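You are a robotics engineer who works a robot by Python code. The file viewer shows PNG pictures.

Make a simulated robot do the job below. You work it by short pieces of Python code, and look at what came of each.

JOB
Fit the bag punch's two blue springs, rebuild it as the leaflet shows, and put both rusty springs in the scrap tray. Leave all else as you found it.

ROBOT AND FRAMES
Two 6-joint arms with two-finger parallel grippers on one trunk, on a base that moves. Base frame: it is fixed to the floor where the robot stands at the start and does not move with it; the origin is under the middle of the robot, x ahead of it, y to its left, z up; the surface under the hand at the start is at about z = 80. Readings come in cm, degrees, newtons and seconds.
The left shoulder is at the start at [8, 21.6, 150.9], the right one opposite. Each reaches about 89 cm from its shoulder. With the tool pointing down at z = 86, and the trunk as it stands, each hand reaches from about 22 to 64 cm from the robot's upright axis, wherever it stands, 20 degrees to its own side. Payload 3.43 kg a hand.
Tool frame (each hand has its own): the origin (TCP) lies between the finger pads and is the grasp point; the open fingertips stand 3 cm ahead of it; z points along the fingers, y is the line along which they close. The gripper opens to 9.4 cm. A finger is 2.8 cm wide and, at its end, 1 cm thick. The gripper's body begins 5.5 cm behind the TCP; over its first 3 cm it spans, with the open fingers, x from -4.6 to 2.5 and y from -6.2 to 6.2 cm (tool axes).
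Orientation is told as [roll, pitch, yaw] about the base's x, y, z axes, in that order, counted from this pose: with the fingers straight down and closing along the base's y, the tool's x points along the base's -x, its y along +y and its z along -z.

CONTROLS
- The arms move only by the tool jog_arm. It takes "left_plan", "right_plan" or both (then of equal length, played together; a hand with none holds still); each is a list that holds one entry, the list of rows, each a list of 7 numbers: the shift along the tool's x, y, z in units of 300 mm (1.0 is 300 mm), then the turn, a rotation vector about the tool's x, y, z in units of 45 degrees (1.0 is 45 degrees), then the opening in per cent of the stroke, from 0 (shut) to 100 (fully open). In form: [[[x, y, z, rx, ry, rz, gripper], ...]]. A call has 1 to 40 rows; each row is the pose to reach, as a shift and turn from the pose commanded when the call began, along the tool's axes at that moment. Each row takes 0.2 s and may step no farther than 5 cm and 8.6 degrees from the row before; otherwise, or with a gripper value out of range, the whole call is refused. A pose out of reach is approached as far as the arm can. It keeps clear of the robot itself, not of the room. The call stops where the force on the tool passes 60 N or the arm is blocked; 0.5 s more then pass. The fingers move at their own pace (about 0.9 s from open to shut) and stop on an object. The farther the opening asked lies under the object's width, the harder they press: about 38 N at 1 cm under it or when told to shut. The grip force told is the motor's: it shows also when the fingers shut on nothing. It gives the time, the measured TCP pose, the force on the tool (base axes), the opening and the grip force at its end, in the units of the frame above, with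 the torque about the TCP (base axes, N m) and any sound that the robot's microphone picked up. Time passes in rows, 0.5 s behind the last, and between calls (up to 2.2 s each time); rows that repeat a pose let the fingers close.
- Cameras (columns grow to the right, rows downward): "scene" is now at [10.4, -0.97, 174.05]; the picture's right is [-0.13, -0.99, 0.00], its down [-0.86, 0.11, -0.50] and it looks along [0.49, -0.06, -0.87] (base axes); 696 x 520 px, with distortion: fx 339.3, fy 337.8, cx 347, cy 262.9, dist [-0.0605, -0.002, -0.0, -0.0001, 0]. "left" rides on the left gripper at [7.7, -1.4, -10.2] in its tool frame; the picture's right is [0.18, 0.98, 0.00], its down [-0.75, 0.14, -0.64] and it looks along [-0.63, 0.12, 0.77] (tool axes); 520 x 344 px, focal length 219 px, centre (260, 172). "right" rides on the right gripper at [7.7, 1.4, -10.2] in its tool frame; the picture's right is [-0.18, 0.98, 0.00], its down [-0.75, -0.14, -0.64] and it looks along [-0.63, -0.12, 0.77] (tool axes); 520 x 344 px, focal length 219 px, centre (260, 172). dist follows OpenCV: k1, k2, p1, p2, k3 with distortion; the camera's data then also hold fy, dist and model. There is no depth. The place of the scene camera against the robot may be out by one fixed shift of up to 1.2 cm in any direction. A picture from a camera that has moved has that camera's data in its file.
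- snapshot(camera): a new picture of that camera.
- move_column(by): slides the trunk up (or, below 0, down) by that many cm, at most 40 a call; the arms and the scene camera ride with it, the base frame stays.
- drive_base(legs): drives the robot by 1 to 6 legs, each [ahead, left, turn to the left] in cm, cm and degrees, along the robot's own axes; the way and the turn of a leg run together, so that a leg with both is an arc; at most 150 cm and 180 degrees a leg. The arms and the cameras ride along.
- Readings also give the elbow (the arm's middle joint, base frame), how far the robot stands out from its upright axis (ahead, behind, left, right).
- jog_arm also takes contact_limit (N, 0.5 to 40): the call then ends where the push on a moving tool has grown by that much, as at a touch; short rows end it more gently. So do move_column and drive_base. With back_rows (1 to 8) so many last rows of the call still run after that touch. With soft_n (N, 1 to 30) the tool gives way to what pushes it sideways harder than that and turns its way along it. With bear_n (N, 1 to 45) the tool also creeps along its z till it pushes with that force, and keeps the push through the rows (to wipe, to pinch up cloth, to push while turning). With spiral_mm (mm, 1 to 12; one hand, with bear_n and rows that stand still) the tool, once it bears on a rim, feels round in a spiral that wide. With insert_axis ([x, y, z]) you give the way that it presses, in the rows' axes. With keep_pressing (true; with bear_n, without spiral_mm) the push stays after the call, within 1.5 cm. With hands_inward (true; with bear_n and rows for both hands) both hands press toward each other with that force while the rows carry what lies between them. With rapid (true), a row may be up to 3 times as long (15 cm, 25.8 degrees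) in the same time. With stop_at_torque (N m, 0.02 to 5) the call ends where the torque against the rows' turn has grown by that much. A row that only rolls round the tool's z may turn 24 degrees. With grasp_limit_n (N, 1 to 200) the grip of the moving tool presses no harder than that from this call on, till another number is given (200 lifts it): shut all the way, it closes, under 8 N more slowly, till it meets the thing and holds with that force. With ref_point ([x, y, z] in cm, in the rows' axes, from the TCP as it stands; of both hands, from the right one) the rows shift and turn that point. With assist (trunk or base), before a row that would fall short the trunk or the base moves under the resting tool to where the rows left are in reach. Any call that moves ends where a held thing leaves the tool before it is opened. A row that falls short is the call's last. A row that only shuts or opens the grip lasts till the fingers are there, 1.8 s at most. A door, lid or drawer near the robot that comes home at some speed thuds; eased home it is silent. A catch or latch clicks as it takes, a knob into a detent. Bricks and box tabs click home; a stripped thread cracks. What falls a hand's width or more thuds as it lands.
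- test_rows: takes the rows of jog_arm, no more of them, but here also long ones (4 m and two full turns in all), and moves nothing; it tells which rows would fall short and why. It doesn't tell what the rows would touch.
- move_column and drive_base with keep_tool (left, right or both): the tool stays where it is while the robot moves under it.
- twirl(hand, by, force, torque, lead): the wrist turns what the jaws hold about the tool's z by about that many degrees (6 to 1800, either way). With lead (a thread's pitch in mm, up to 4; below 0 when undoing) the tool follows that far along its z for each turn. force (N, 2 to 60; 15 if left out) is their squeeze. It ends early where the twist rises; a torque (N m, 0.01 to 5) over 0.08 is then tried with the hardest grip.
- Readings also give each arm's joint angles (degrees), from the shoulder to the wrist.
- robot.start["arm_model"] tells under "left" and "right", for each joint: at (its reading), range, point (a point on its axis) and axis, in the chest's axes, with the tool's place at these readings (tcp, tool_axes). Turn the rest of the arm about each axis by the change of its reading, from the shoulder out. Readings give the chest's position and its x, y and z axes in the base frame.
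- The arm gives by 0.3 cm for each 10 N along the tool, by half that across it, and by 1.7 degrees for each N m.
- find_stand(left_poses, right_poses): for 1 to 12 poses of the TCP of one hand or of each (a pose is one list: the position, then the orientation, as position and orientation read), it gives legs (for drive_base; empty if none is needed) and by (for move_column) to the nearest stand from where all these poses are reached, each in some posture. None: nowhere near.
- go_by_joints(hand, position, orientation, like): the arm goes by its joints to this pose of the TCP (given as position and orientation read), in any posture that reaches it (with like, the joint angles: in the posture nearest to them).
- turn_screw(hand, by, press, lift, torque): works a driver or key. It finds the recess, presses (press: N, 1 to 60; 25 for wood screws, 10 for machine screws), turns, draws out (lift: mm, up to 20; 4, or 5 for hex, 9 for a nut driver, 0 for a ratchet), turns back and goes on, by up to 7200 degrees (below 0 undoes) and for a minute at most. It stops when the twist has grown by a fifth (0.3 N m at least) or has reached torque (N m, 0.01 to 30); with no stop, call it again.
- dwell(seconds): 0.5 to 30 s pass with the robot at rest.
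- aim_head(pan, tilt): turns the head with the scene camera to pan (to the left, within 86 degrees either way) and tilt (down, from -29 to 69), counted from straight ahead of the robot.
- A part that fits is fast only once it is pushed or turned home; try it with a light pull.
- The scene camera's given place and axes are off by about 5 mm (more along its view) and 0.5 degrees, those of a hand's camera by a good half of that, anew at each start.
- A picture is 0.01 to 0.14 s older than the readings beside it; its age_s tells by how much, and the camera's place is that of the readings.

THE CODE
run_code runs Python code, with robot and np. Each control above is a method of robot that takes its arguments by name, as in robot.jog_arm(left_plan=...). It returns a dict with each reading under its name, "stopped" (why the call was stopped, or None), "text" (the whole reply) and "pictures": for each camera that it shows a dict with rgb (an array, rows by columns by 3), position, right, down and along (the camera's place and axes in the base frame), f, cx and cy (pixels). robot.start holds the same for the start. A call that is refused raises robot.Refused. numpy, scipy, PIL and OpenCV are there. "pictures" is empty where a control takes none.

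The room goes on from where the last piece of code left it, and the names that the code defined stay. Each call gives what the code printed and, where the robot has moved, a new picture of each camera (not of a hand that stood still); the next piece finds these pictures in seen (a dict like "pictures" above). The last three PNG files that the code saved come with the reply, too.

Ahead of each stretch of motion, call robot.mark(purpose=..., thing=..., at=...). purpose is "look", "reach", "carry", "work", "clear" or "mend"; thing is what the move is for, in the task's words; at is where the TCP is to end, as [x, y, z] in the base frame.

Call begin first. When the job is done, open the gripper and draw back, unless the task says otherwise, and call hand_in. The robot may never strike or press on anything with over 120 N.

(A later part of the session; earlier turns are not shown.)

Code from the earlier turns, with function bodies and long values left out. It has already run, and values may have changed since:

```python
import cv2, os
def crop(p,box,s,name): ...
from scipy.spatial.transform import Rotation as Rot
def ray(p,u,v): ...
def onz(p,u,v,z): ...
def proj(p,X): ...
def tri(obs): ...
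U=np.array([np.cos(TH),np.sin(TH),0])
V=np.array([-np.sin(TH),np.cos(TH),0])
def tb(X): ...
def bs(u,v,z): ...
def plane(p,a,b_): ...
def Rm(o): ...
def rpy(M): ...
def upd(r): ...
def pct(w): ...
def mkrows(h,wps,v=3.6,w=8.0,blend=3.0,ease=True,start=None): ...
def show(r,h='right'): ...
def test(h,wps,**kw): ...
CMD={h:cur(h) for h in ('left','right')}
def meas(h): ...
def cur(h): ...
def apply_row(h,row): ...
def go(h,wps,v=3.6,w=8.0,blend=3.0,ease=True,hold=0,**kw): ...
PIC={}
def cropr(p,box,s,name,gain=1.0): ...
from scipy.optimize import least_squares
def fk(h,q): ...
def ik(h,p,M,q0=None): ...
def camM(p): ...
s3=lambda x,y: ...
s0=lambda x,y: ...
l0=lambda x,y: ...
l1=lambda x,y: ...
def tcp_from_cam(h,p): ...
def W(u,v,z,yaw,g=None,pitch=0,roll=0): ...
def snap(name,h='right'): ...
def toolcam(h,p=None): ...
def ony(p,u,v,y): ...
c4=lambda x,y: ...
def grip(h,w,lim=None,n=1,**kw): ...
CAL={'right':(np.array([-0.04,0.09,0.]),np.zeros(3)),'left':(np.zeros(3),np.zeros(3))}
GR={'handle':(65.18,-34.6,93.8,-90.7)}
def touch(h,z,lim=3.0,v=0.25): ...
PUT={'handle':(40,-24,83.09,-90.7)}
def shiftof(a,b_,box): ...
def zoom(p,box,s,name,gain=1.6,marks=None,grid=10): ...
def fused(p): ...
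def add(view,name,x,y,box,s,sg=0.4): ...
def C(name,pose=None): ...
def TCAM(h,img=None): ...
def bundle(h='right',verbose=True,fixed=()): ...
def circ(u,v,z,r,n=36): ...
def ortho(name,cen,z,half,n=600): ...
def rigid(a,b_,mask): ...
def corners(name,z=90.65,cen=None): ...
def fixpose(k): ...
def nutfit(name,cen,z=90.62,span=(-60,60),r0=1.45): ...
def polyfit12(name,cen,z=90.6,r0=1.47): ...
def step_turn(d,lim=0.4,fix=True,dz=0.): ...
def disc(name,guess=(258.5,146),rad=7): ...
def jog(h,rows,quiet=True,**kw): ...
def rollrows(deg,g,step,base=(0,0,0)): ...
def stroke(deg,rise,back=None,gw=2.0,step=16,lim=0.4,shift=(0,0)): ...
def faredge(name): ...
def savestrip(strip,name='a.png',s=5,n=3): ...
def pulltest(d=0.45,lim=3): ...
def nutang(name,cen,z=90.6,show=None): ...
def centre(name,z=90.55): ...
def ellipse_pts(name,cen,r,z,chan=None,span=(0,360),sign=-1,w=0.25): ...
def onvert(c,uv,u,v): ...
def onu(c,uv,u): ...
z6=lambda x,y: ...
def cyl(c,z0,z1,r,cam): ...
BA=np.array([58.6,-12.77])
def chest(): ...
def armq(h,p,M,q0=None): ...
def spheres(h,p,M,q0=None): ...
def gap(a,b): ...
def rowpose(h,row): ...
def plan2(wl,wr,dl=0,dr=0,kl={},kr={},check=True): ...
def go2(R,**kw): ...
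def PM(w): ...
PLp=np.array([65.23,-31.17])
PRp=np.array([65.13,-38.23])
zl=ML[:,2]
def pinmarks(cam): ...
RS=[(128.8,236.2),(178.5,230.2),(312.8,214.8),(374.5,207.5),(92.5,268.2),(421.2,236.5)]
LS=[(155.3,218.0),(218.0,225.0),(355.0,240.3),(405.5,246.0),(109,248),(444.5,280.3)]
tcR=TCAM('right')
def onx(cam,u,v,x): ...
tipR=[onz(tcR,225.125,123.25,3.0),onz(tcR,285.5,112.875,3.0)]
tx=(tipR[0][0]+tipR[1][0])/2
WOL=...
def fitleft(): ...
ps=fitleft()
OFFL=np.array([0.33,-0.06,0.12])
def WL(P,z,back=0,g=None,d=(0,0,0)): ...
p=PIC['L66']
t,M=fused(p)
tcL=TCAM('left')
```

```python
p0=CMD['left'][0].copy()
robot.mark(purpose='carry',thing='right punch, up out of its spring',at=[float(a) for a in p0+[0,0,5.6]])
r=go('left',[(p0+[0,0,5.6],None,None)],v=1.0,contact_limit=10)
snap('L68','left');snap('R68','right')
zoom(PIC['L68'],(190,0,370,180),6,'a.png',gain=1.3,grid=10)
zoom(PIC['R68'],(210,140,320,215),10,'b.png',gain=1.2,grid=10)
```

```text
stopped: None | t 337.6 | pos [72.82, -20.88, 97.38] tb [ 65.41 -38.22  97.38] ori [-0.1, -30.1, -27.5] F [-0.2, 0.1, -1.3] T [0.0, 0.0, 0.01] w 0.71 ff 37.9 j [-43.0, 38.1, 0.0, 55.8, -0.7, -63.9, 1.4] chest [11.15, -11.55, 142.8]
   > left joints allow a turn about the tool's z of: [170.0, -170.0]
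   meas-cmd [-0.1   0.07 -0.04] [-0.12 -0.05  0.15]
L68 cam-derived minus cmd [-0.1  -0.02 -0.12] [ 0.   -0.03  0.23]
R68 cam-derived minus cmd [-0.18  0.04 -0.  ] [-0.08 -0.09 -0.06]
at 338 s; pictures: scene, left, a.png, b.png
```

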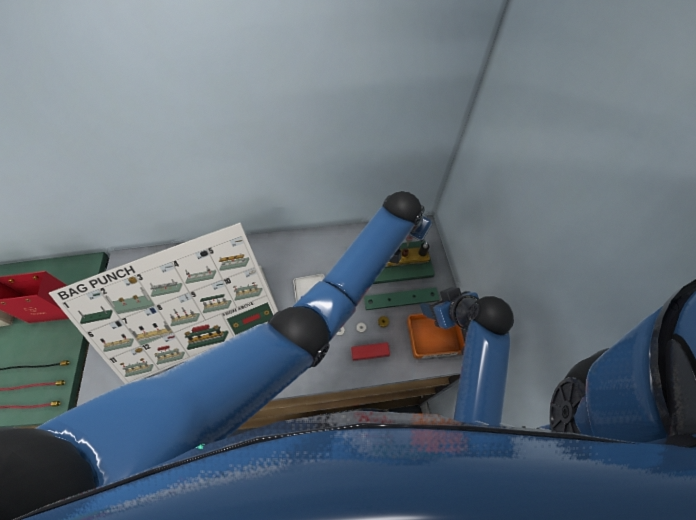

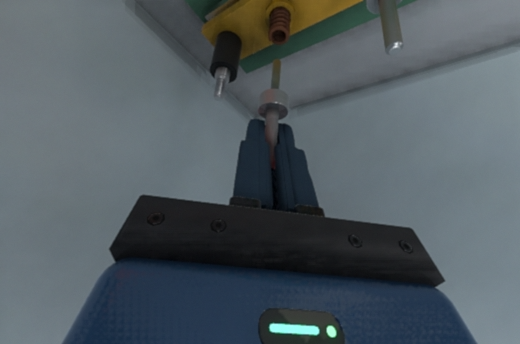

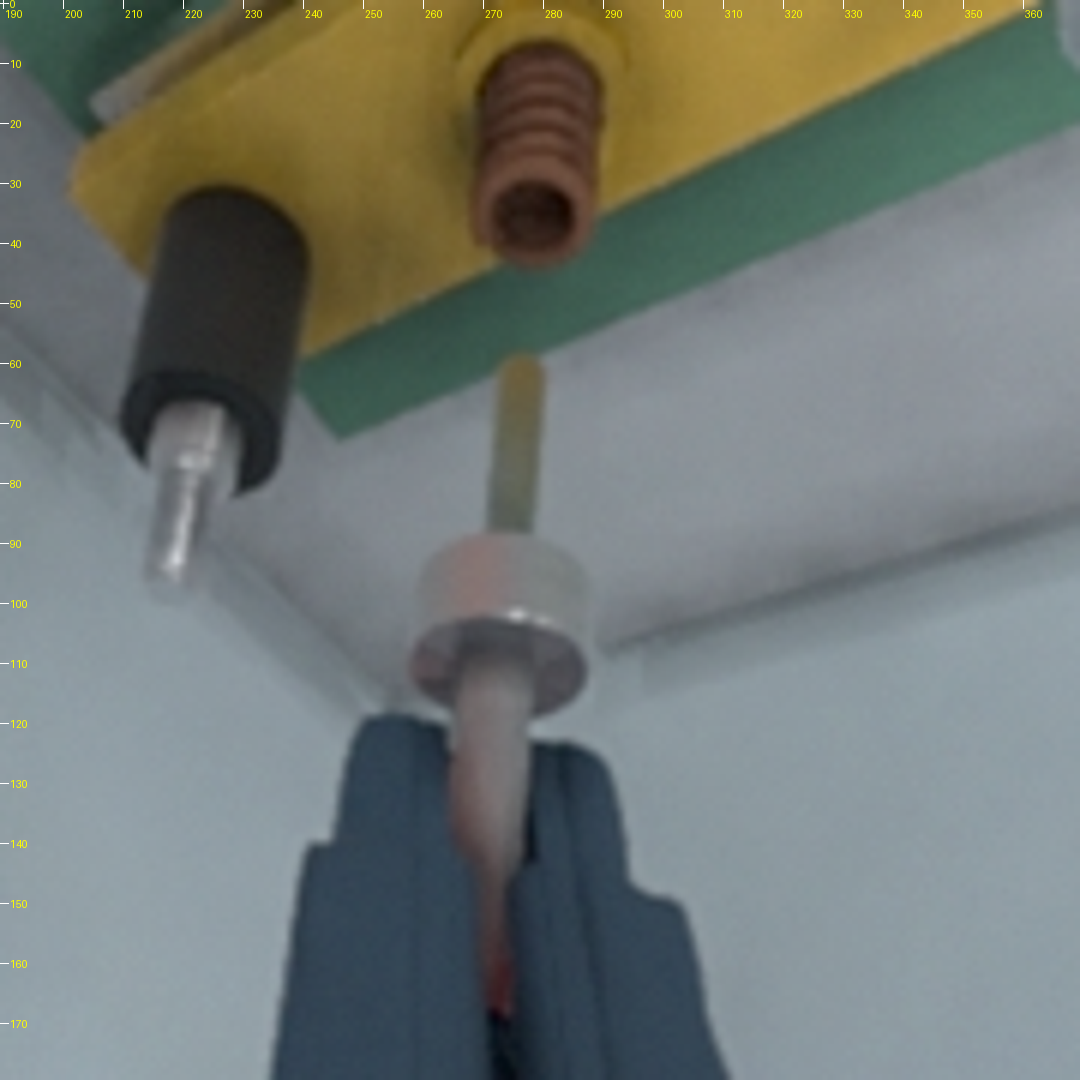

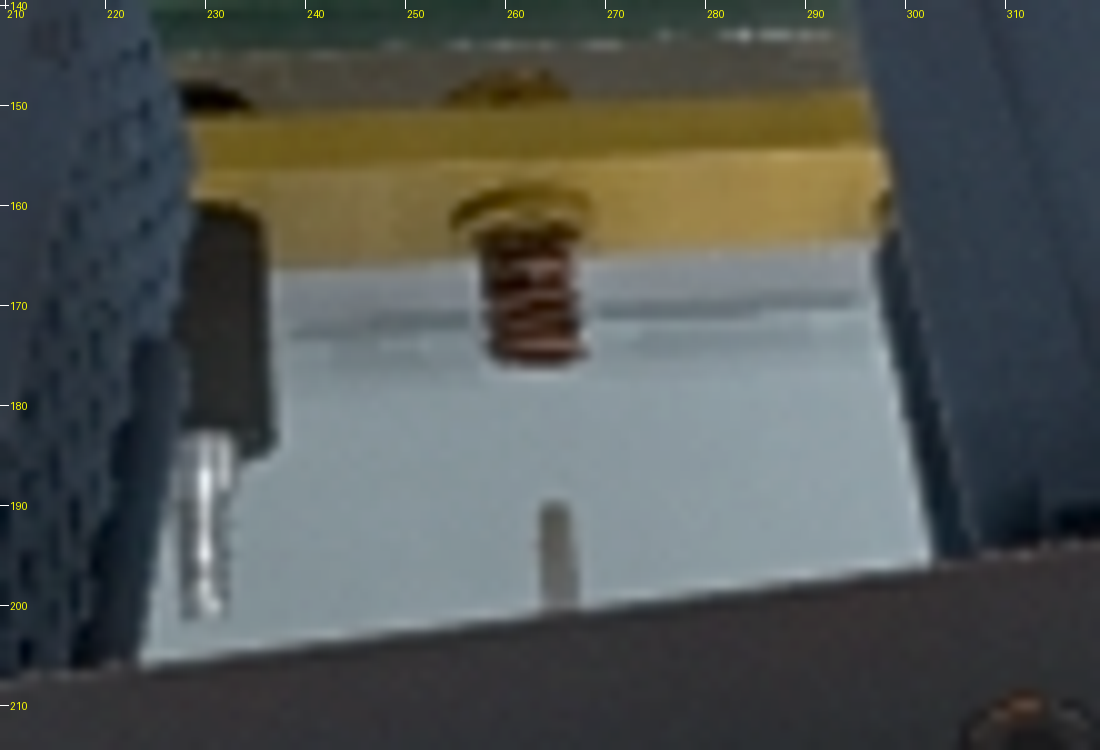

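```python
ABOVE={'R':CMD['left']}
HOLD=WL((44,3),98.5)
wl=[WL((52,-24),99.5),HOLD]
wr=[W(*PRp,95,80,3.4),W(*PRp,88.3,80,2.8)]
R=plan2(wl,wr,dr=4,kl=dict(blend=8),kr=dict(blend=3,v=3.2))
print(robot.test_rows(left_plan=[R['left']],right_plan=[R['right']])['text'])
```

```text
rows {'left': 15, 'right': 17} gap [8.0, 8.1, 7.4, 7.0, 7.3, 7.9, 9.8, 12.9, 16.5, 20.3, 22.8, 25.4, 28.0, 29.5, 30.3, 30.2, 30.2] wall 2.2 ikerr 0.0 q [  6. -22.   0. 134.  22. -91. -43.] [  3.  23.   0.  70.   0. -93. -83.]
every row is in reach
at 338 s; pictures: scene
```

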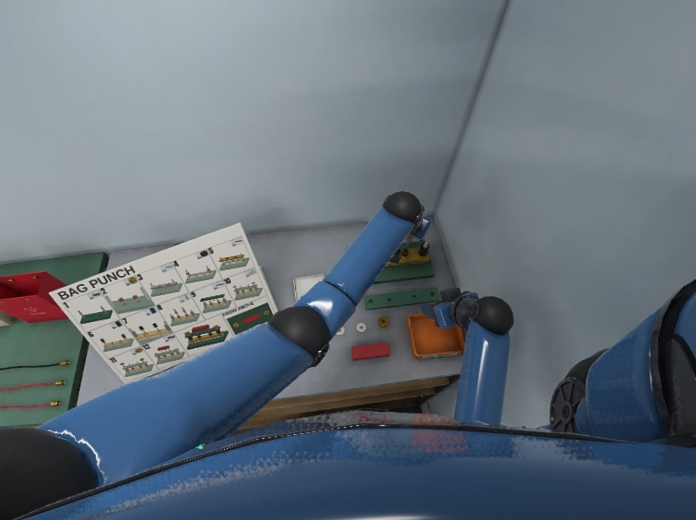

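```python
wr=[W(55,-38.6,95,45,4.0,pitch=-14),W(*PRp,95,78,3.4),W(*PRp,88.3,78,2.8)]
R=plan2(wl,wr,dr=4,kl=dict(blend=8),kr=dict(blend=3,v=3.0))
robot.mark(purpose='reach',thing='right rusty spring (left hand holds the punch aside)',at=[float(a) for a in bs(*PRp,88.3)])
r=go2(R)
snap('R69');snap('L69','left')
def seatmarks(cam,P): return [proj(cam,circ(*P,86.6,0.77,24)),proj(cam,circ(*P,84.3,1.15,24)),proj(cam,bs(*P,86.6))]
zoom(PIC['R69'],(200,85,320,185),10,'a.png',gain=1.5,grid=10,marks=seatmarks(C('R69'),PRp))
```

```text
rows {'left': 15, 'right': 17} gap [8.0, 8.1, 7.4, 7.0, 7.2, 7.5, 9.3, 12.4, 16.2, 20.0, 22.6, 25.2, 27.9, 29.5, 30.3, 30.2, 30.2] wall 2.7 ikerr 0.0 q [  6. -22.   0. 134.  22. -91. -43.] [  3.  23.   0.  70.   0. -93. -81.]
stopped: None | t 341.7 | pos [42.07, 13.7, 98.71] tb [44.15  2.88 98.71] ori [0.0, -30.1, -27.5] F [-0.7, -0.8, -0.7] T [0.02, 0.04, -0.01] w 0.71 ff 37.2 j [5.8, -22.0, 0.0, 134.0, 21.7, -90.7, -43.2] chest [11.14, -11.54, 142.8]
   > left joints allow a turn about the tool's z of: [130.0, -210.0]
   > right joints allow a turn about the tool's z of: [250.0, -90.0]
   meas-cmd [-0.16 -0.02  0.09]
stopped: None | t 341.7 | pos [72.48, -20.93, 88.19] tb [ 65.06 -38.18  88.19] ori [0.1, 0.0, 92.3] F [0.3, -0.4, 0.1] T [-0.02, -0.02, -0.05] w 2.72 ff 0.1 j [3.0, 22.6, 0.0, 70.3, 0.0, -93.0, -81.2] chest [11.14, -11.54, 142.8]
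   > left joints allow a turn about the tool's z of: [130.0, -210.0]
   > right joints allow a turn about the tool's z of: [250.0, -90.0]
   meas-cmd [-0.07  0.03 -0.11]
R69 cam-derived minus cmd [-0.22 -0.09 -0.07] [-0.12  0.11 -0.01]
L69 cam-derived minus cmd [-0.11 -0.01 -0.13] [0.07 0.04 0.26]
at 342 s; pictures: scene, right, left, a.png
```

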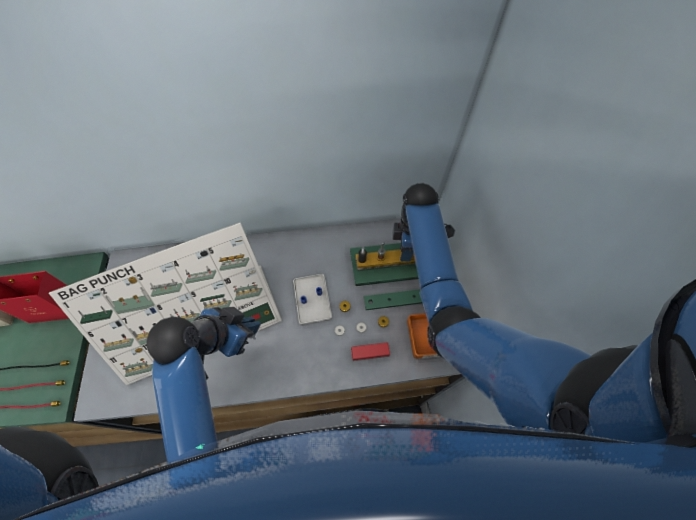

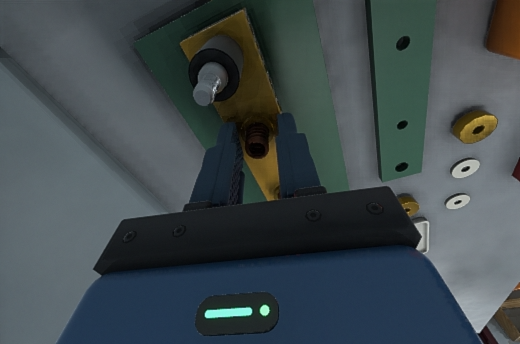

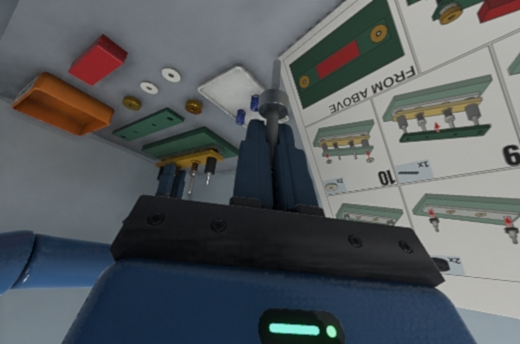

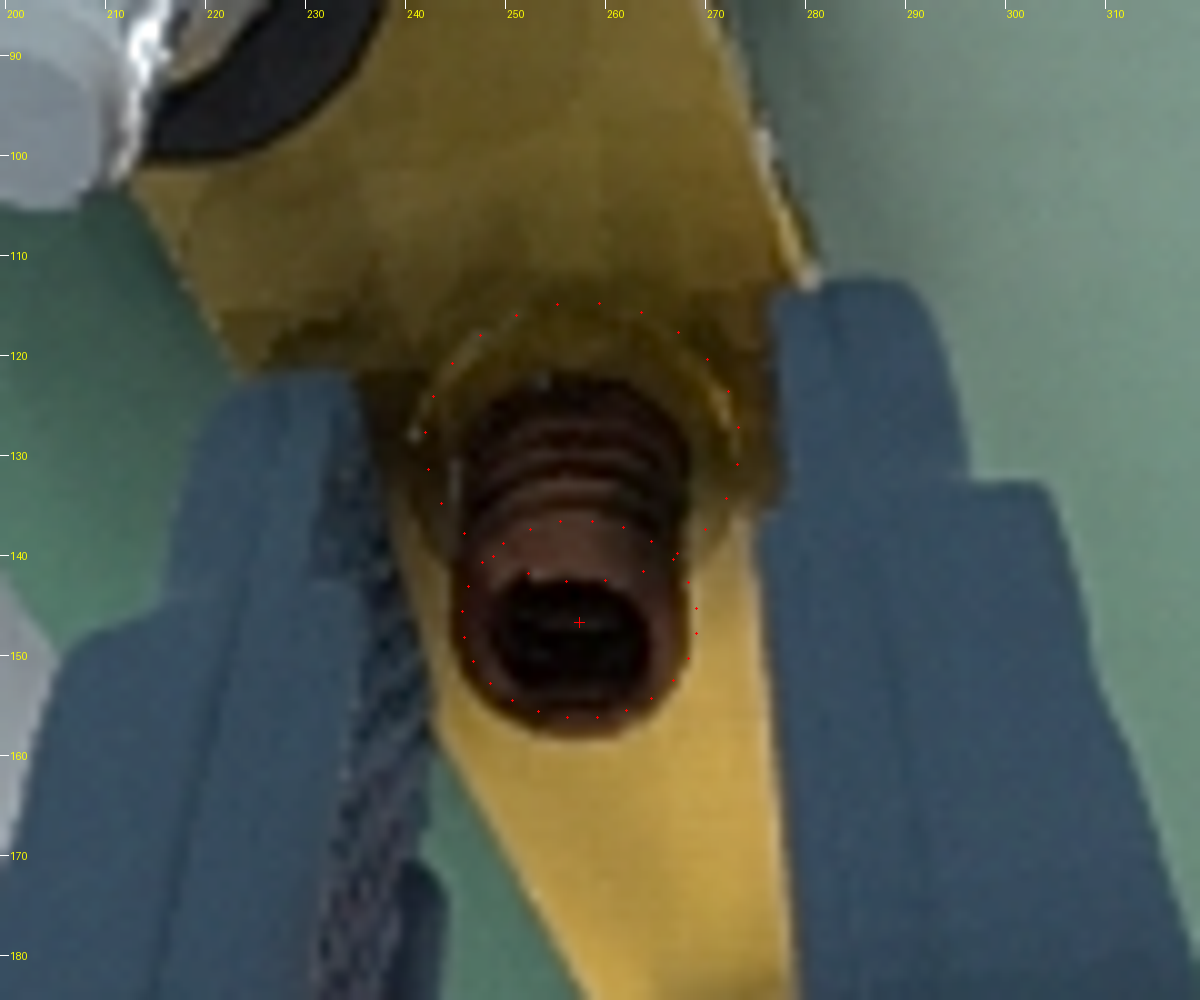

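```python
print(onz(tcR,256.3,147.8,1.6))
r=jog('right',[[0,-0.16/30,0,0,0,0,pct(2.4)],[0,-0.16/30,0,0,0,0,pct(1.1)]],quiet=False)
GR['springR']=CMD['right']
snap('R70')
zoom(PIC['R70'],(200,85,320,185),10,'a.png',gain=1.5,grid=10,marks=seatmarks(C('R70'),PRp))
```

```text
[-0.04 -0.16  1.6 ]
stopped: None | t 342.6 | pos [72.59, -20.9, 88.24] tb [ 65.18 -38.18  88.24] ori [0.1, 0.0, 92.3] F [-0.1, -0.3, -0.8] T [-0.02, 0.03, -0.01] w 1.54 ff 17.4 j [3.0, 22.9, 0.0, 69.9, 0.0, -92.8, -81.2] chest [11.13, -11.54, 142.8]
   > right joints allow a turn about the tool's z of: [250.0, -90.0]
R70 cam-derived minus cmd [-0.24  0.01 -0.03] [-0.04  0.2   0.02]
at 343 s; pictures: scene, right, a.png
```

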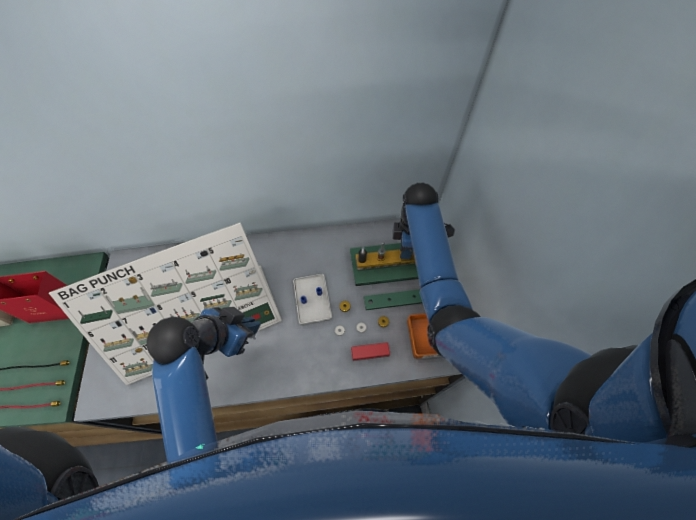

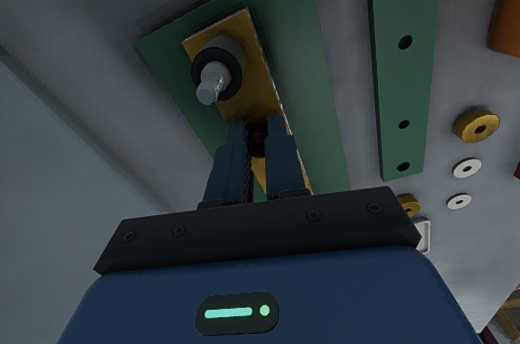

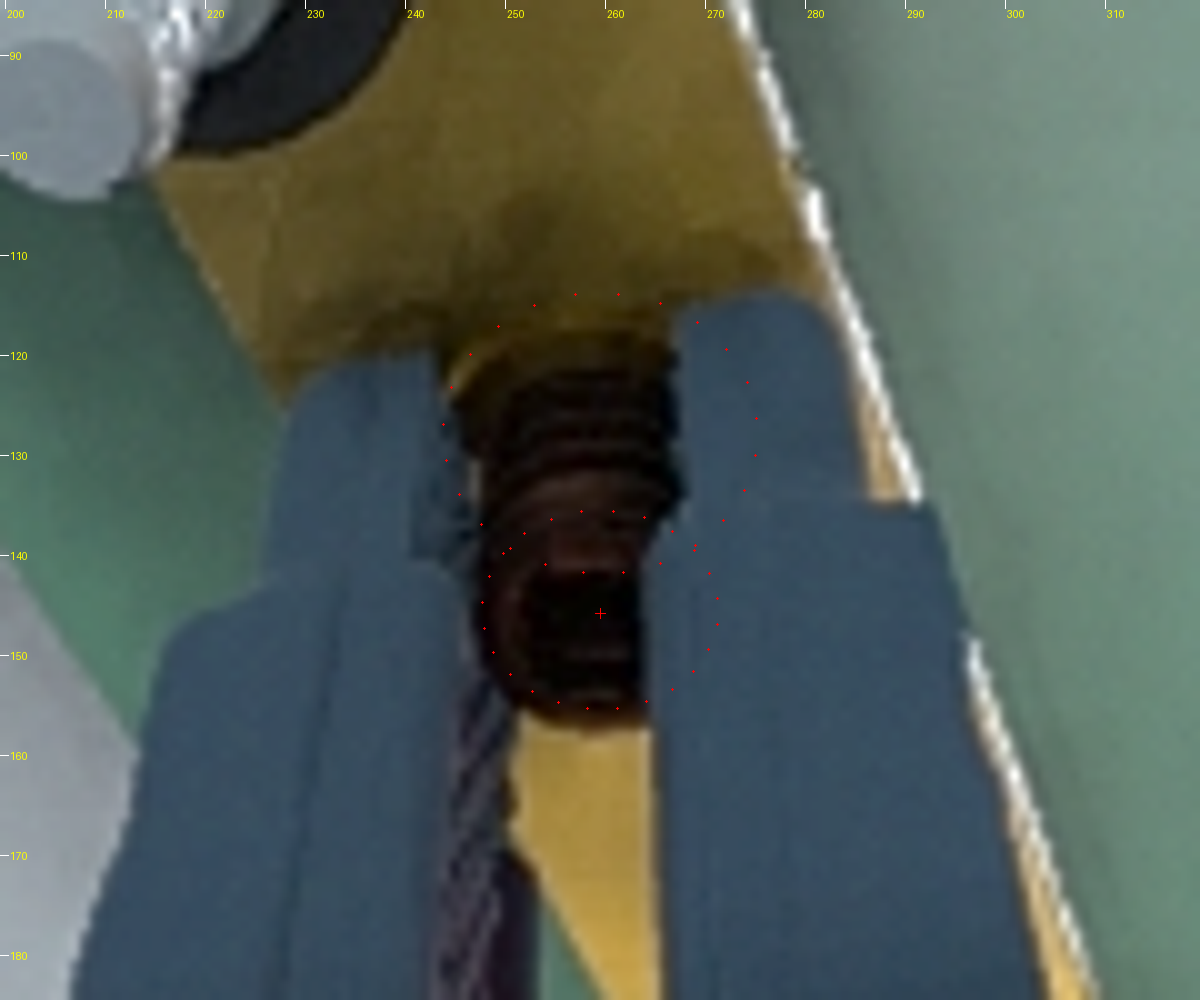

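```python
S1=np.array([60.5,-19.8]);g=tb(GR['springR'][0])
robot.mark(purpose='carry',thing='right rusty spring, out of its seat and aside',at=[float(a) for a in bs(*S1,83.85)])
r=go('right',[W(g[0],g[1],91.3,78),W(60.2,-35,91.5,78),W(60.2,-20.5,90.5,78),W(*S1,86.5,78),W(*S1,84.25,78)],v=3.0,blend=2.5)
r=touch('right',83.6,lim=2.0)
snap('R71')
zoom(PIC['R71'],(160,60,360,210),6,'a.png',gain=1.3,grid=10)
```

```text
stopped: None | t 345.4 | pos [63.47, -4.29, 84.23] tb [ 60.44 -19.83  84.23] ori [0.2, 0.0, 92.3] F [0.0, -0.3, 1.2] T [0.0, 0.02, 0.0] w 1.54 ff 17.3 j [-19.4, 19.9, 0.0, 67.1, 0.0, -87.1, -58.7] chest [11.12, -11.53, 142.8]
   > right joints allow a turn about the tool's z of: [230.0, -110.0]
   meas-cmd [-0.05 -0.05 -0.02] [-0.01  0.2  -0.  ]
stopped: stopped in row 3 (right hand): the force on the tool changed by as much as was asked; the commanded pose now lies on the row's line, as far along as the tool got | t 346.8 | pos [63.35, -4.11, 83.72] tb [ 60.37 -19.63  83.72] ori [0.1, 0.0, 92.3] F [0.1, 0.4, 1.5] T [-0.01, 0.03, 0.0] w 1.54 ff 17.6 j [-19.5, 20.0, 0.0, 65.9, 0.0, -86.1, -58.6] chest [11.12, -11.53, 142.8]
   > right joints allow a turn about the tool's z of: [230.0, -110.0]
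   > stopped in row 3 (right hand): the force on the tool changed by as much as was asked; the commanded pose now lies on the row's line, as far along as the tool got
   cmd [ 60.5  -19.8   83.73] meas-cmd [-0.17  0.13 -0.01]
R71 cam-derived minus cmd [-0.11 -0.12 -0.09] [-0.14  0.08  0.06]
at 347 s; pictures: scene, right, a.png
```

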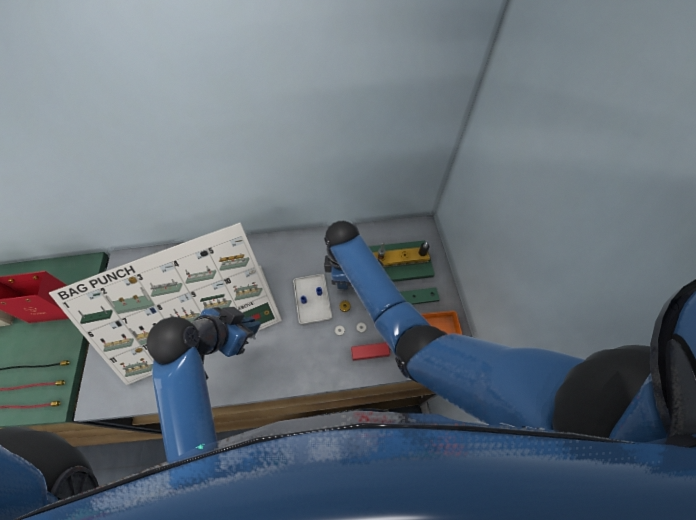

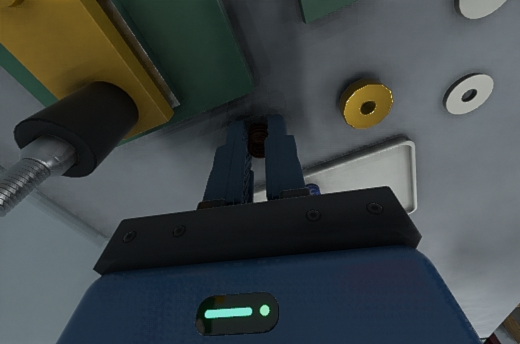

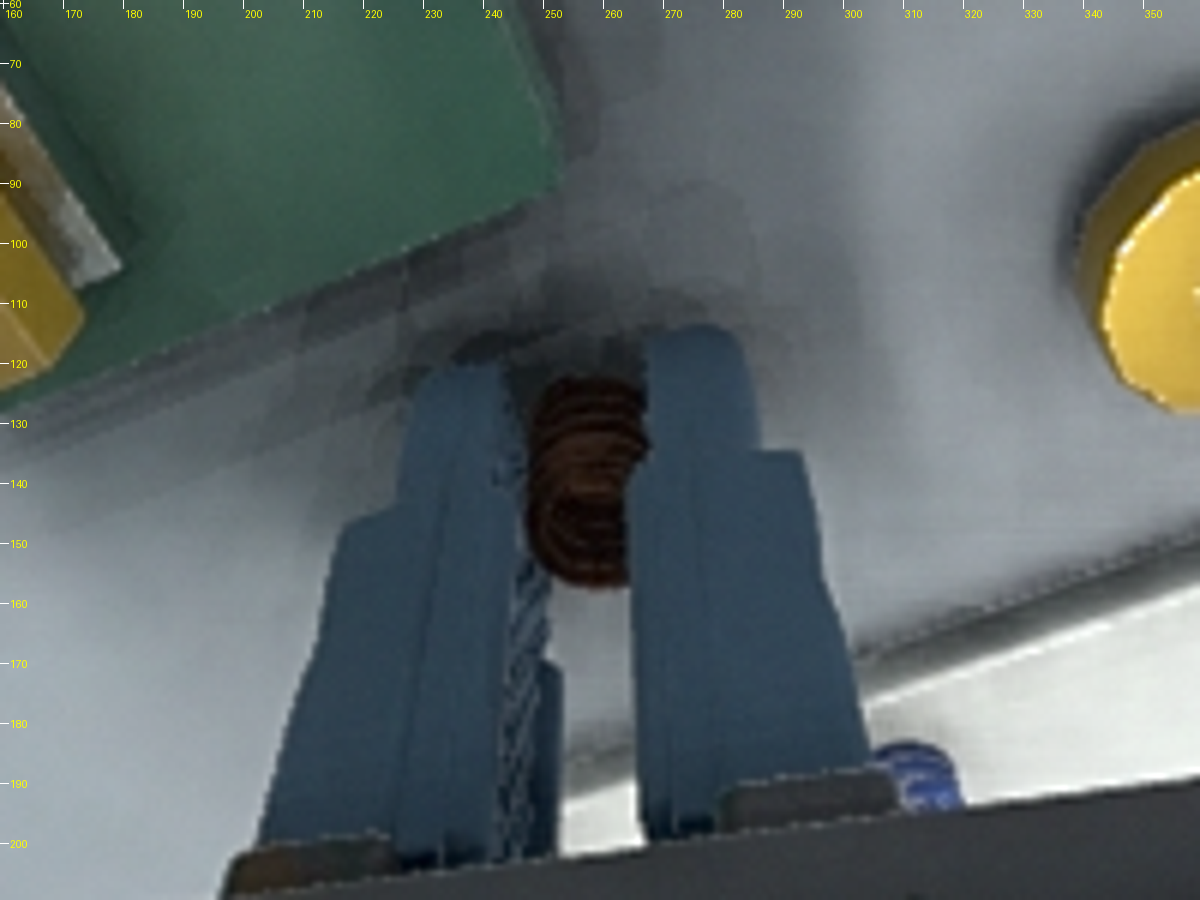

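```python
PUT['rustR']=CMD['right']
robot.mark(purpose='clear',thing='right rusty spring',at=[float(a) for a in bs(*S1,86.8)])
jog('right',[[0,0,0,0,0,0,pct(2.8)]])
snap('R72')
robot.mark(purpose='reach',thing='first blue spring',at=[float(a) for a in bs(*BA,84.05)])
r=go('right',[W(*S1,87.3,78,3.0),W(BA[0]+.08,BA[1],87.3,78,3.0),W(BA[0]+.08,BA[1],84.1,78,2.8)],v=2.2,blend=1.3)
snap('R73')
zoom(PIC['R73'],(200,85,320,185),10,'a.png',gain=1.2,grid=10,marks=[proj(tcR,[0,0,1.6])])
```

```text
R72 cam-derived minus cmd [-0.09 -0.12 -0.12] [-0.13  0.08  0.07]
stopped: None | t 349.8 | pos [59.94, 2.15, 84.03] tb [ 58.61 -12.72  84.03] ori [-0.1, 0.4, 92.4] F [0.6, -0.2, -0.8] T [-0.03, -0.01, 0.0] w 2.82 ff 0.1 j [-28.2, 22.1, 0.0, 63.5, -0.2, -85.7, -49.8] chest [11.12, -11.52, 142.8]
   > right joints allow a turn about the tool's z of: [220.0, -120.0]
   meas-cmd [-0.08  0.03 -0.07] [-0.4  -0.12  0.1 ]
R73 cam-derived minus cmd [-0.16 -0.07 -0.03] [-0.35  0.01  0.02]
at 350 s; pictures: scene, right, a.png
```

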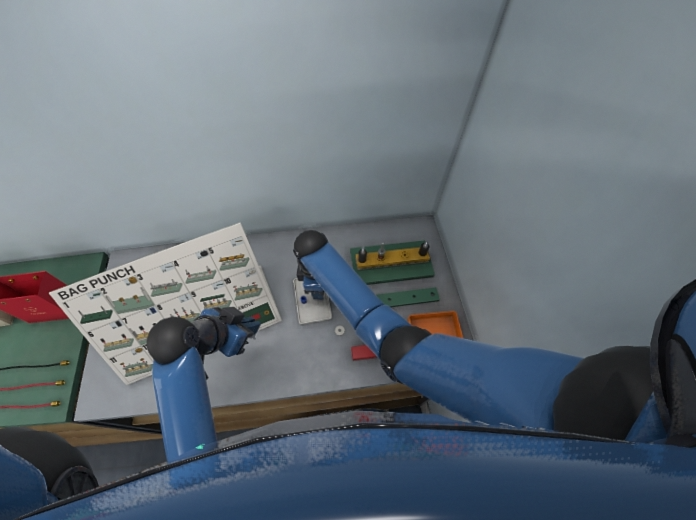

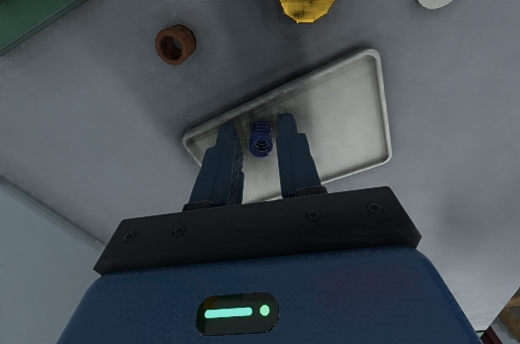

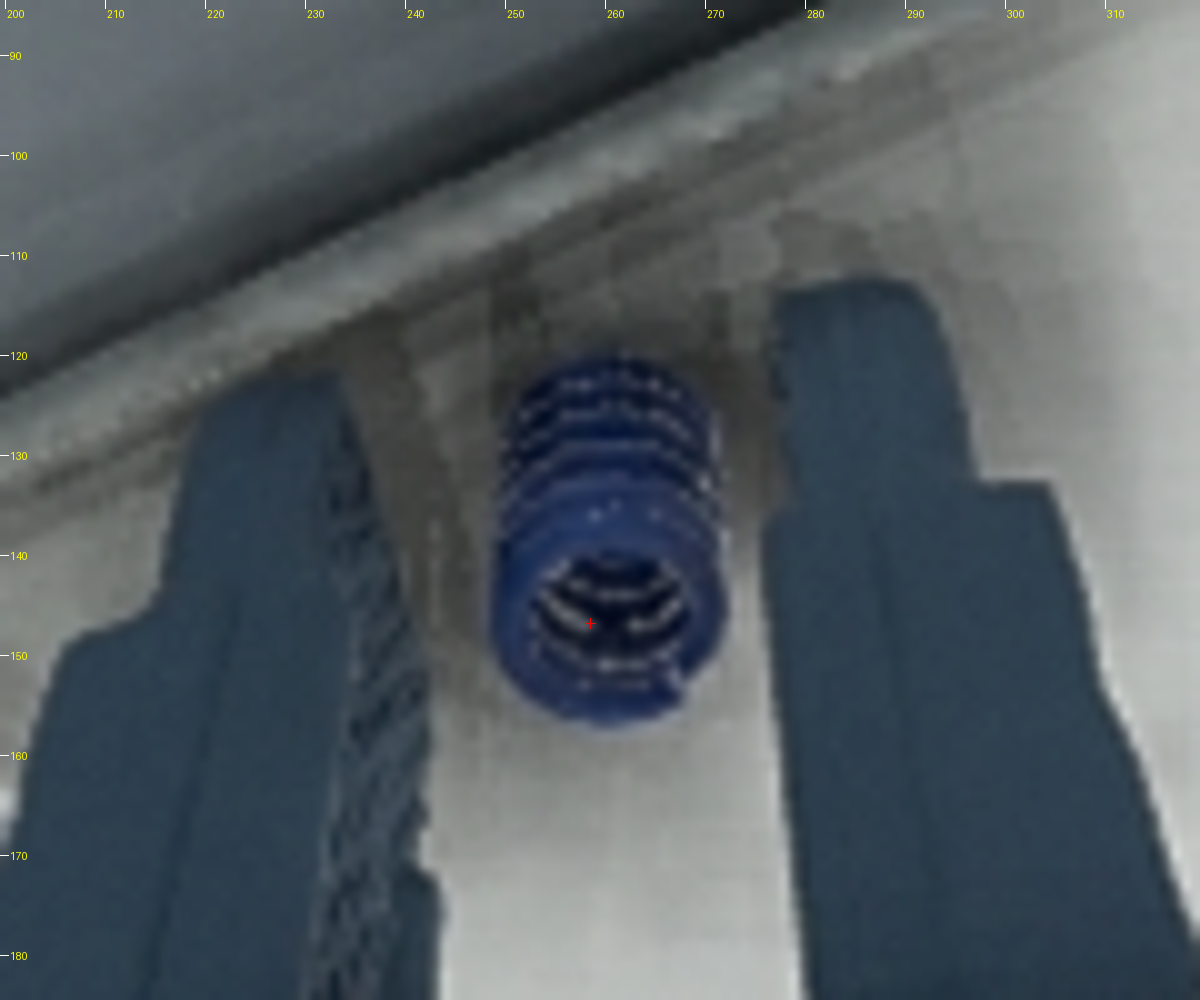

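```python
r=jog('right',[[0,0.11/30,0,0,0,0,pct(2.4)],[0,0.11/30,0,0,0,0,pct(1.1)]],quiet=False)
snap('R74')
zoom(PIC['R74'],(230,105,290,170),16,'a.png',gain=1.5,grid=5,marks=[proj(tcR,[0,0,1.6])])
zoom(PIC['R71'],(230,105,290,170),16,'b.png',gain=1.8,grid=5,marks=[proj(tcR,[0,0,1.6])])
```

```text
stopped: None | t 350.5 | pos [59.86, 2.23, 84.07] tb [ 58.56 -12.62  84.07] ori [0.0, 0.1, 92.3] F [0.2, 0.0, 0.2] T [-0.03, 0.0, 0.0] w 1.54 ff 15.4 j [-28.2, 21.8, 0.0, 63.8, 0.0, -85.6, -49.9] chest [11.13, -11.53, 142.8]
   > right joints allow a turn about the tool's z of: [220.0, -120.0]
R74 cam-derived minus cmd [-0.14 -0.08 -0.17] [ 0.01 -0.03 -0.06]
at 351 s; pictures: scene, right, a.png, b.png
```

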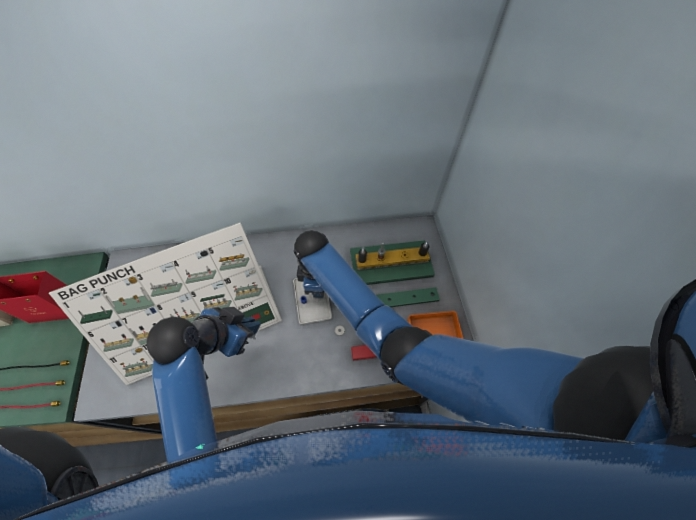

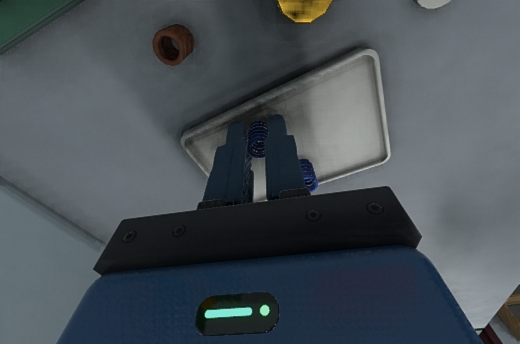

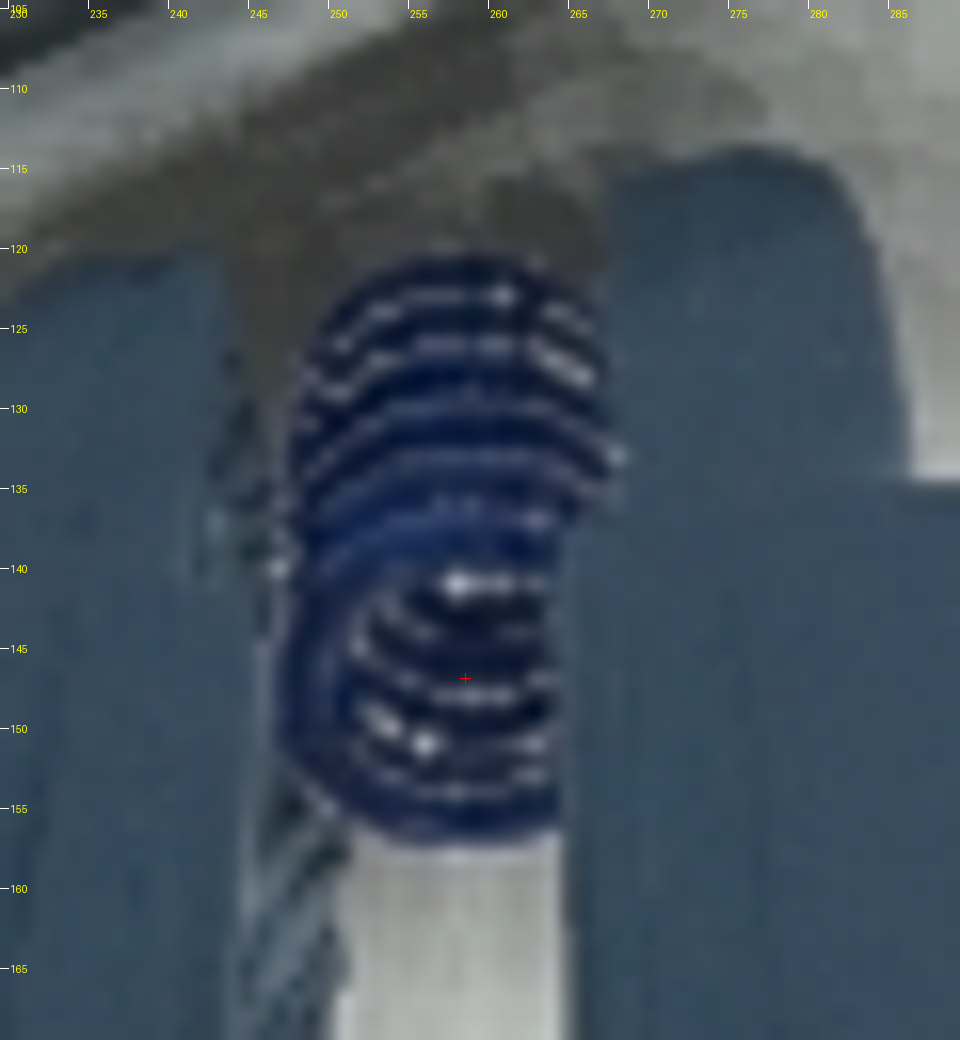

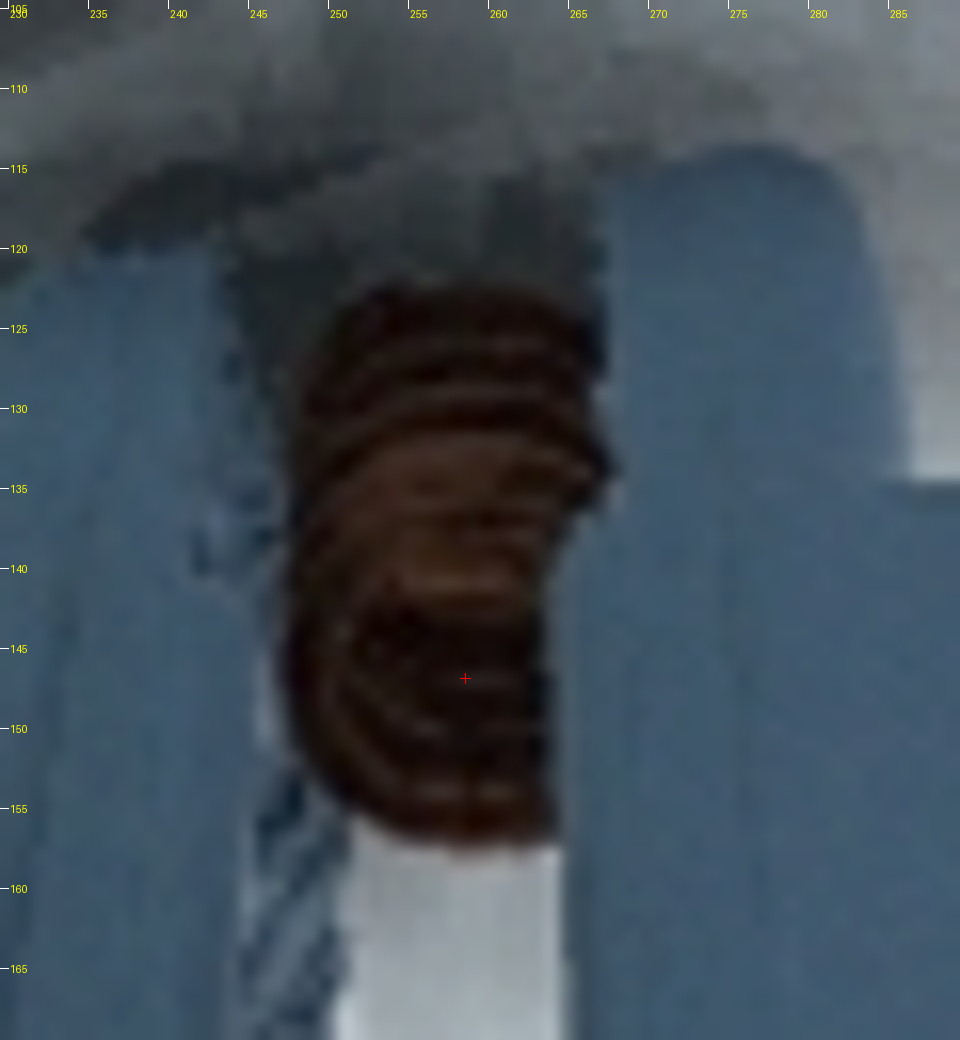

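```python
g=tb(GR['springR'][0]);a=tb(CMD['right'][0])
robot.mark(purpose='carry',thing='first blue spring, into the right seat',at=[float(x) for x in GR['springR'][0]])
r=go('right',[W(a[0],a[1],88.5,78),W(59.8,-21,91,78),W(60.2,-35,91.8,78),W(g[0],g[1],91.8,78),W(g[0],g[1],89.2,78)],v=3.0,blend=2.5)
snap('R75')
cam=C('R75')
zoom(PIC['R75'],(190,70,320,185),9,'a.png',gain=1.5,grid=10,marks=[proj(cam,circ(*PRp,84.65,1.13,24)),proj(cam,circ(*PRp,84.65,0.87,24))])
```

```text
stopped: None | t 353.8 | pos [72.63, -20.96, 89.07] tb [ 65.2  -38.25  89.07] ori [0.0, 0.1, 92.3] F [0.5, -0.1, -0.2] T [0.0, -0.03, 0.0] w 1.54 ff 15.6 j [3.1, 22.7, 0.0, 71.7, 0.0, -94.4, -81.1] chest [11.12, -11.53, 142.8]
   > right joints allow a turn about the tool's z of: [250.0, -90.0]
   meas-cmd [-0.08 -0.01 -0.13] [-0.1 -0.   0. ]
R75 cam-derived minus cmd [-0.22 -0.12  0.03] [ 0.06  0.1  -0.01]
at 354 s; pictures: scene, right, a.png
```

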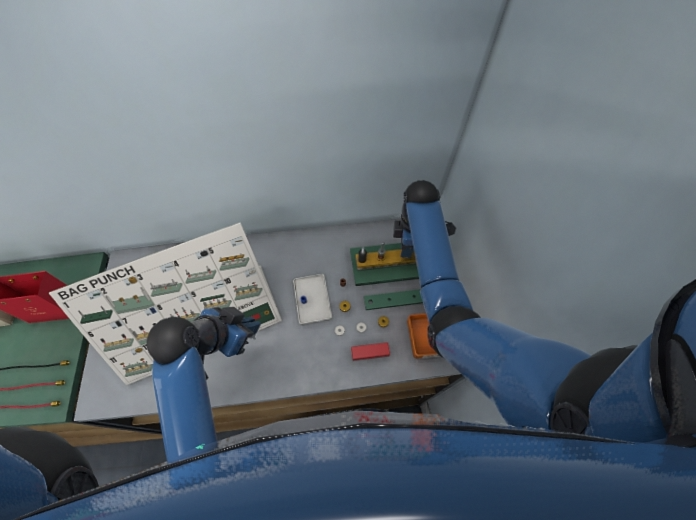

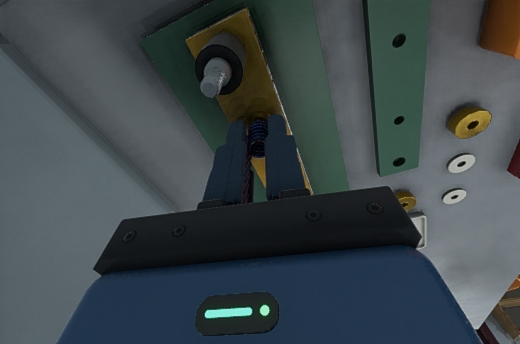

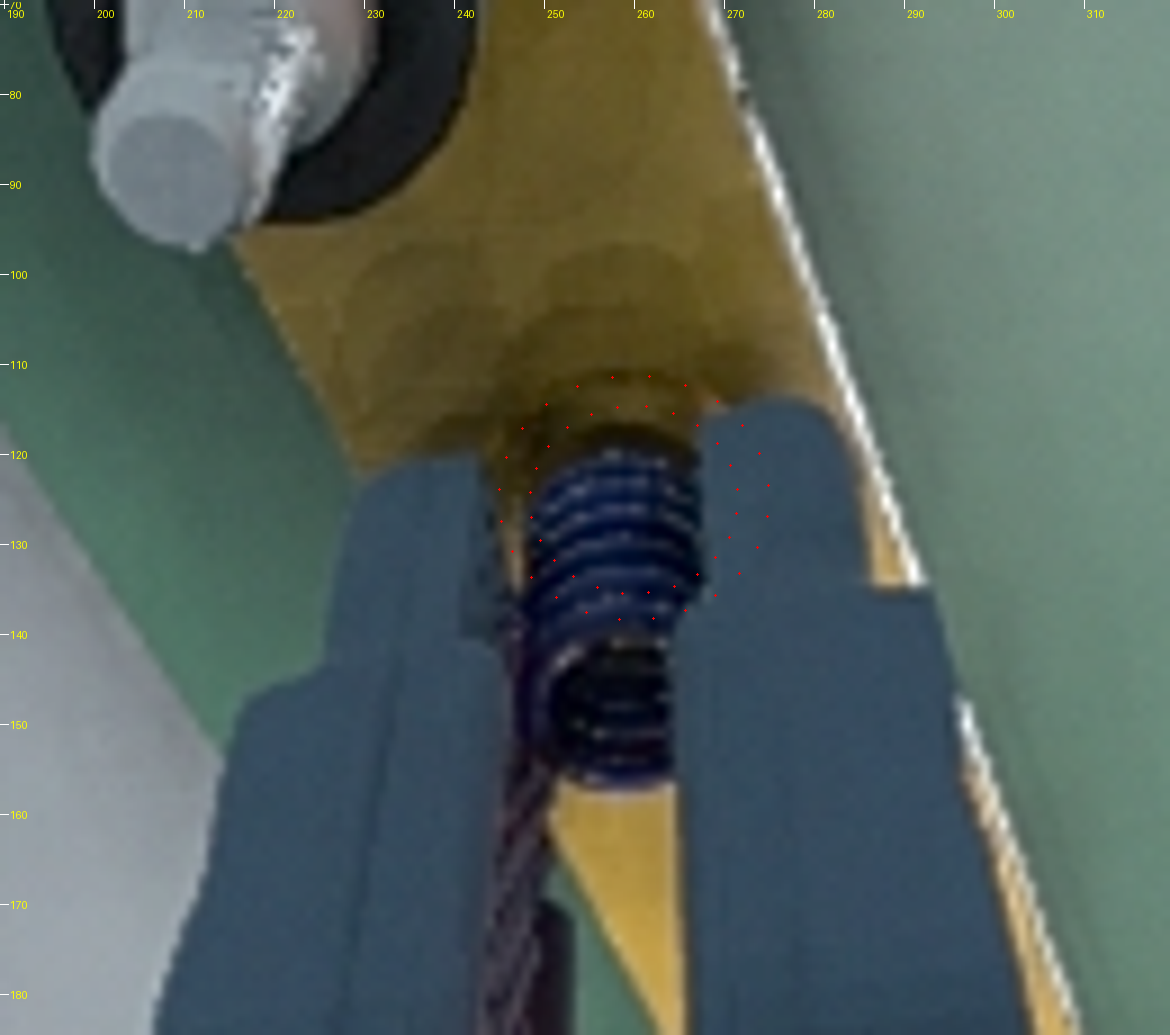

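```python
def relpose(ref,new,feats,verbose=True,rot=0.12):
    """feats: (px,py,z,half) in the ref picture. Gives the hand's shift from ref to new in bench axes."""
    cr=C(ref);t0,M0=PIC[ref].get('adj') or fused(PIC[ref]);t1,M1=fused(PIC[new])
    G=lambda im:cv2.GaussianBlur(np.sqrt(im.astype(np.float32).mean(2)),(0,0),0.6)
    gr,gn=G(PIC[ref]['rgb']),G(PIC[new]['rgb']);X=[onz(cr,f[0],f[1],f[2]) for f in feats]
    x=np.zeros(6)
    pose=lambda x:(t1+x[:3],Rot.from_rotvec(x[3:],degrees=True).as_matrix()@M1)
    for it in range(3):
        cn=C(new,pose(x));obs=[]
        for f,Xi in zip(feats,X):
            q=proj(cn,Xi)[0];h=f[3];K=4;Rr=6 if it==0 else 2.5
            gx=np.arange(-h*K,h*K+1)/K;uu,vv=np.meshgrid(q[0]+gx,q[1]+gx)
            d=((uu-cn['cx'])/cn['f'])[...,None]*cn['right']+((vv-cn['cy'])/cn['f'])[...,None]*cn['down']+cn['along']
            P=cn['position']+d*((f[2]-cn['position'][2])/d[...,2])[...,None];w=proj(cr,P.reshape(-1,3)).reshape(*uu.shape,2).astype(np.float32)
            T=cv2.remap(gr,w[...,0],w[...,1],cv2.INTER_CUBIC,borderMode=cv2.BORDER_REPLICATE)
            m=int(Rr*K);g2=np.arange(-h*K-m,h*K+m+1)/K;u2,v2=np.meshgrid(q[0]+g2,q[1]+g2)
            S=cv2.remap(gn,u2.astype(np.float32),v2.astype(np.float32),cv2.INTER_CUBIC,borderMode=cv2.BORDER_REPLICATE)
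            sc=cv2.matchTemplate(S,T,cv2.TM_CCOEFF_NORMED);j,i=np.unravel_index(sc.argmax(),sc.shape)
            obs.append((q+np.array([i-m,j-m])/K,sc.max()))
        def F(x):
            c=C(new,pose(x));e=[(proj(c,Xi)[0]-o[0])/(0.3 if o[1]>0.85 else 3) for Xi,o in zip(X,obs)]
            return np.r_[np.ravel(e),x[:3]/0.3,x[3:]/rot]
        s=least_squares(F,x,loss='soft_l1');x=s.x
    t,M=pose(x);d=tb(t)-tb(t0);PIC[new]['rel']=(t,M)
    if verbose: print(new,'-',ref,'shift uvz',(t-t0)@np.array([U,V,[0,0,1]]).T,'rot',Rot.from_matrix(M@M0.T).as_rotvec(degrees=True)@np.array([U,V,[0,0,1]]).T,'| cmd diff',(PIC[new]['cmd'][0]-PIC[ref]['cmd'][0])@np.array([U,V,[0,0,1]]).T,'| ncc',[round(float(o[1]),2) for o in obs],'res',(s.fun[:2*len(X)].reshape(-1,2)*0.3).round(1).tolist())
    return (t-t0)@np.array([U,V,[0,0,1]]).T
FR=[(207,97,90.6,11),(405,42,80.8,9),(404,124,80.8,8),(403,166,80.8,8),(480,128,81.3,10),(467,168,80.2,8),(460,201,80.2,7),(183,41,84.3,7),(246,10,84.3,7),(136,43,81.5,7)]
d=relpose('R70','R75',FR)
d=relpose('R70','R69',FR)
```

```text
R75 - R70 shift uvz [-0.05 -0.04  0.86] rot [ 0.05 -0.09 -0.07] | cmd diff [0.  0.  0.9] | ncc [0.96, 1.0, 1.0, 1.0, 0.97, 0.99, 1.0, 0.99, 0.98, 0.97] res [[-0.0, -0.1], [-0.0, 0.0], [-0.0, 0.0], [-0.0, 0.0], [-0.0, -0.0], [0.0, 0.0], [0.0, 0.0], [-0.0, 0.0], [0.2, 0.0], [-0.0, 0.0]]
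R69 - R70 shift uvz [-0.14  0.01  0.01] rot [-0.01  0.01 -0.01] | cmd diff [-0.16  0.03  0.  ] | ncc [0.98, 1.0, 1.0, 1.0, 0.99, 1.0, 1.0, 0.98, 0.96, 0.97] res [[-0.0, -0.0], [0.0, -0.0], [0.0, -0.0], [0.0, -0.0], [0.0, -0.0], [0.0, 0.0], [0.0, 0.0], [-0.0, -0.2], [-0.0, 0.2], [0.0, 0.0]]
at 354 s; pictures: none, as the robot has not moved
```

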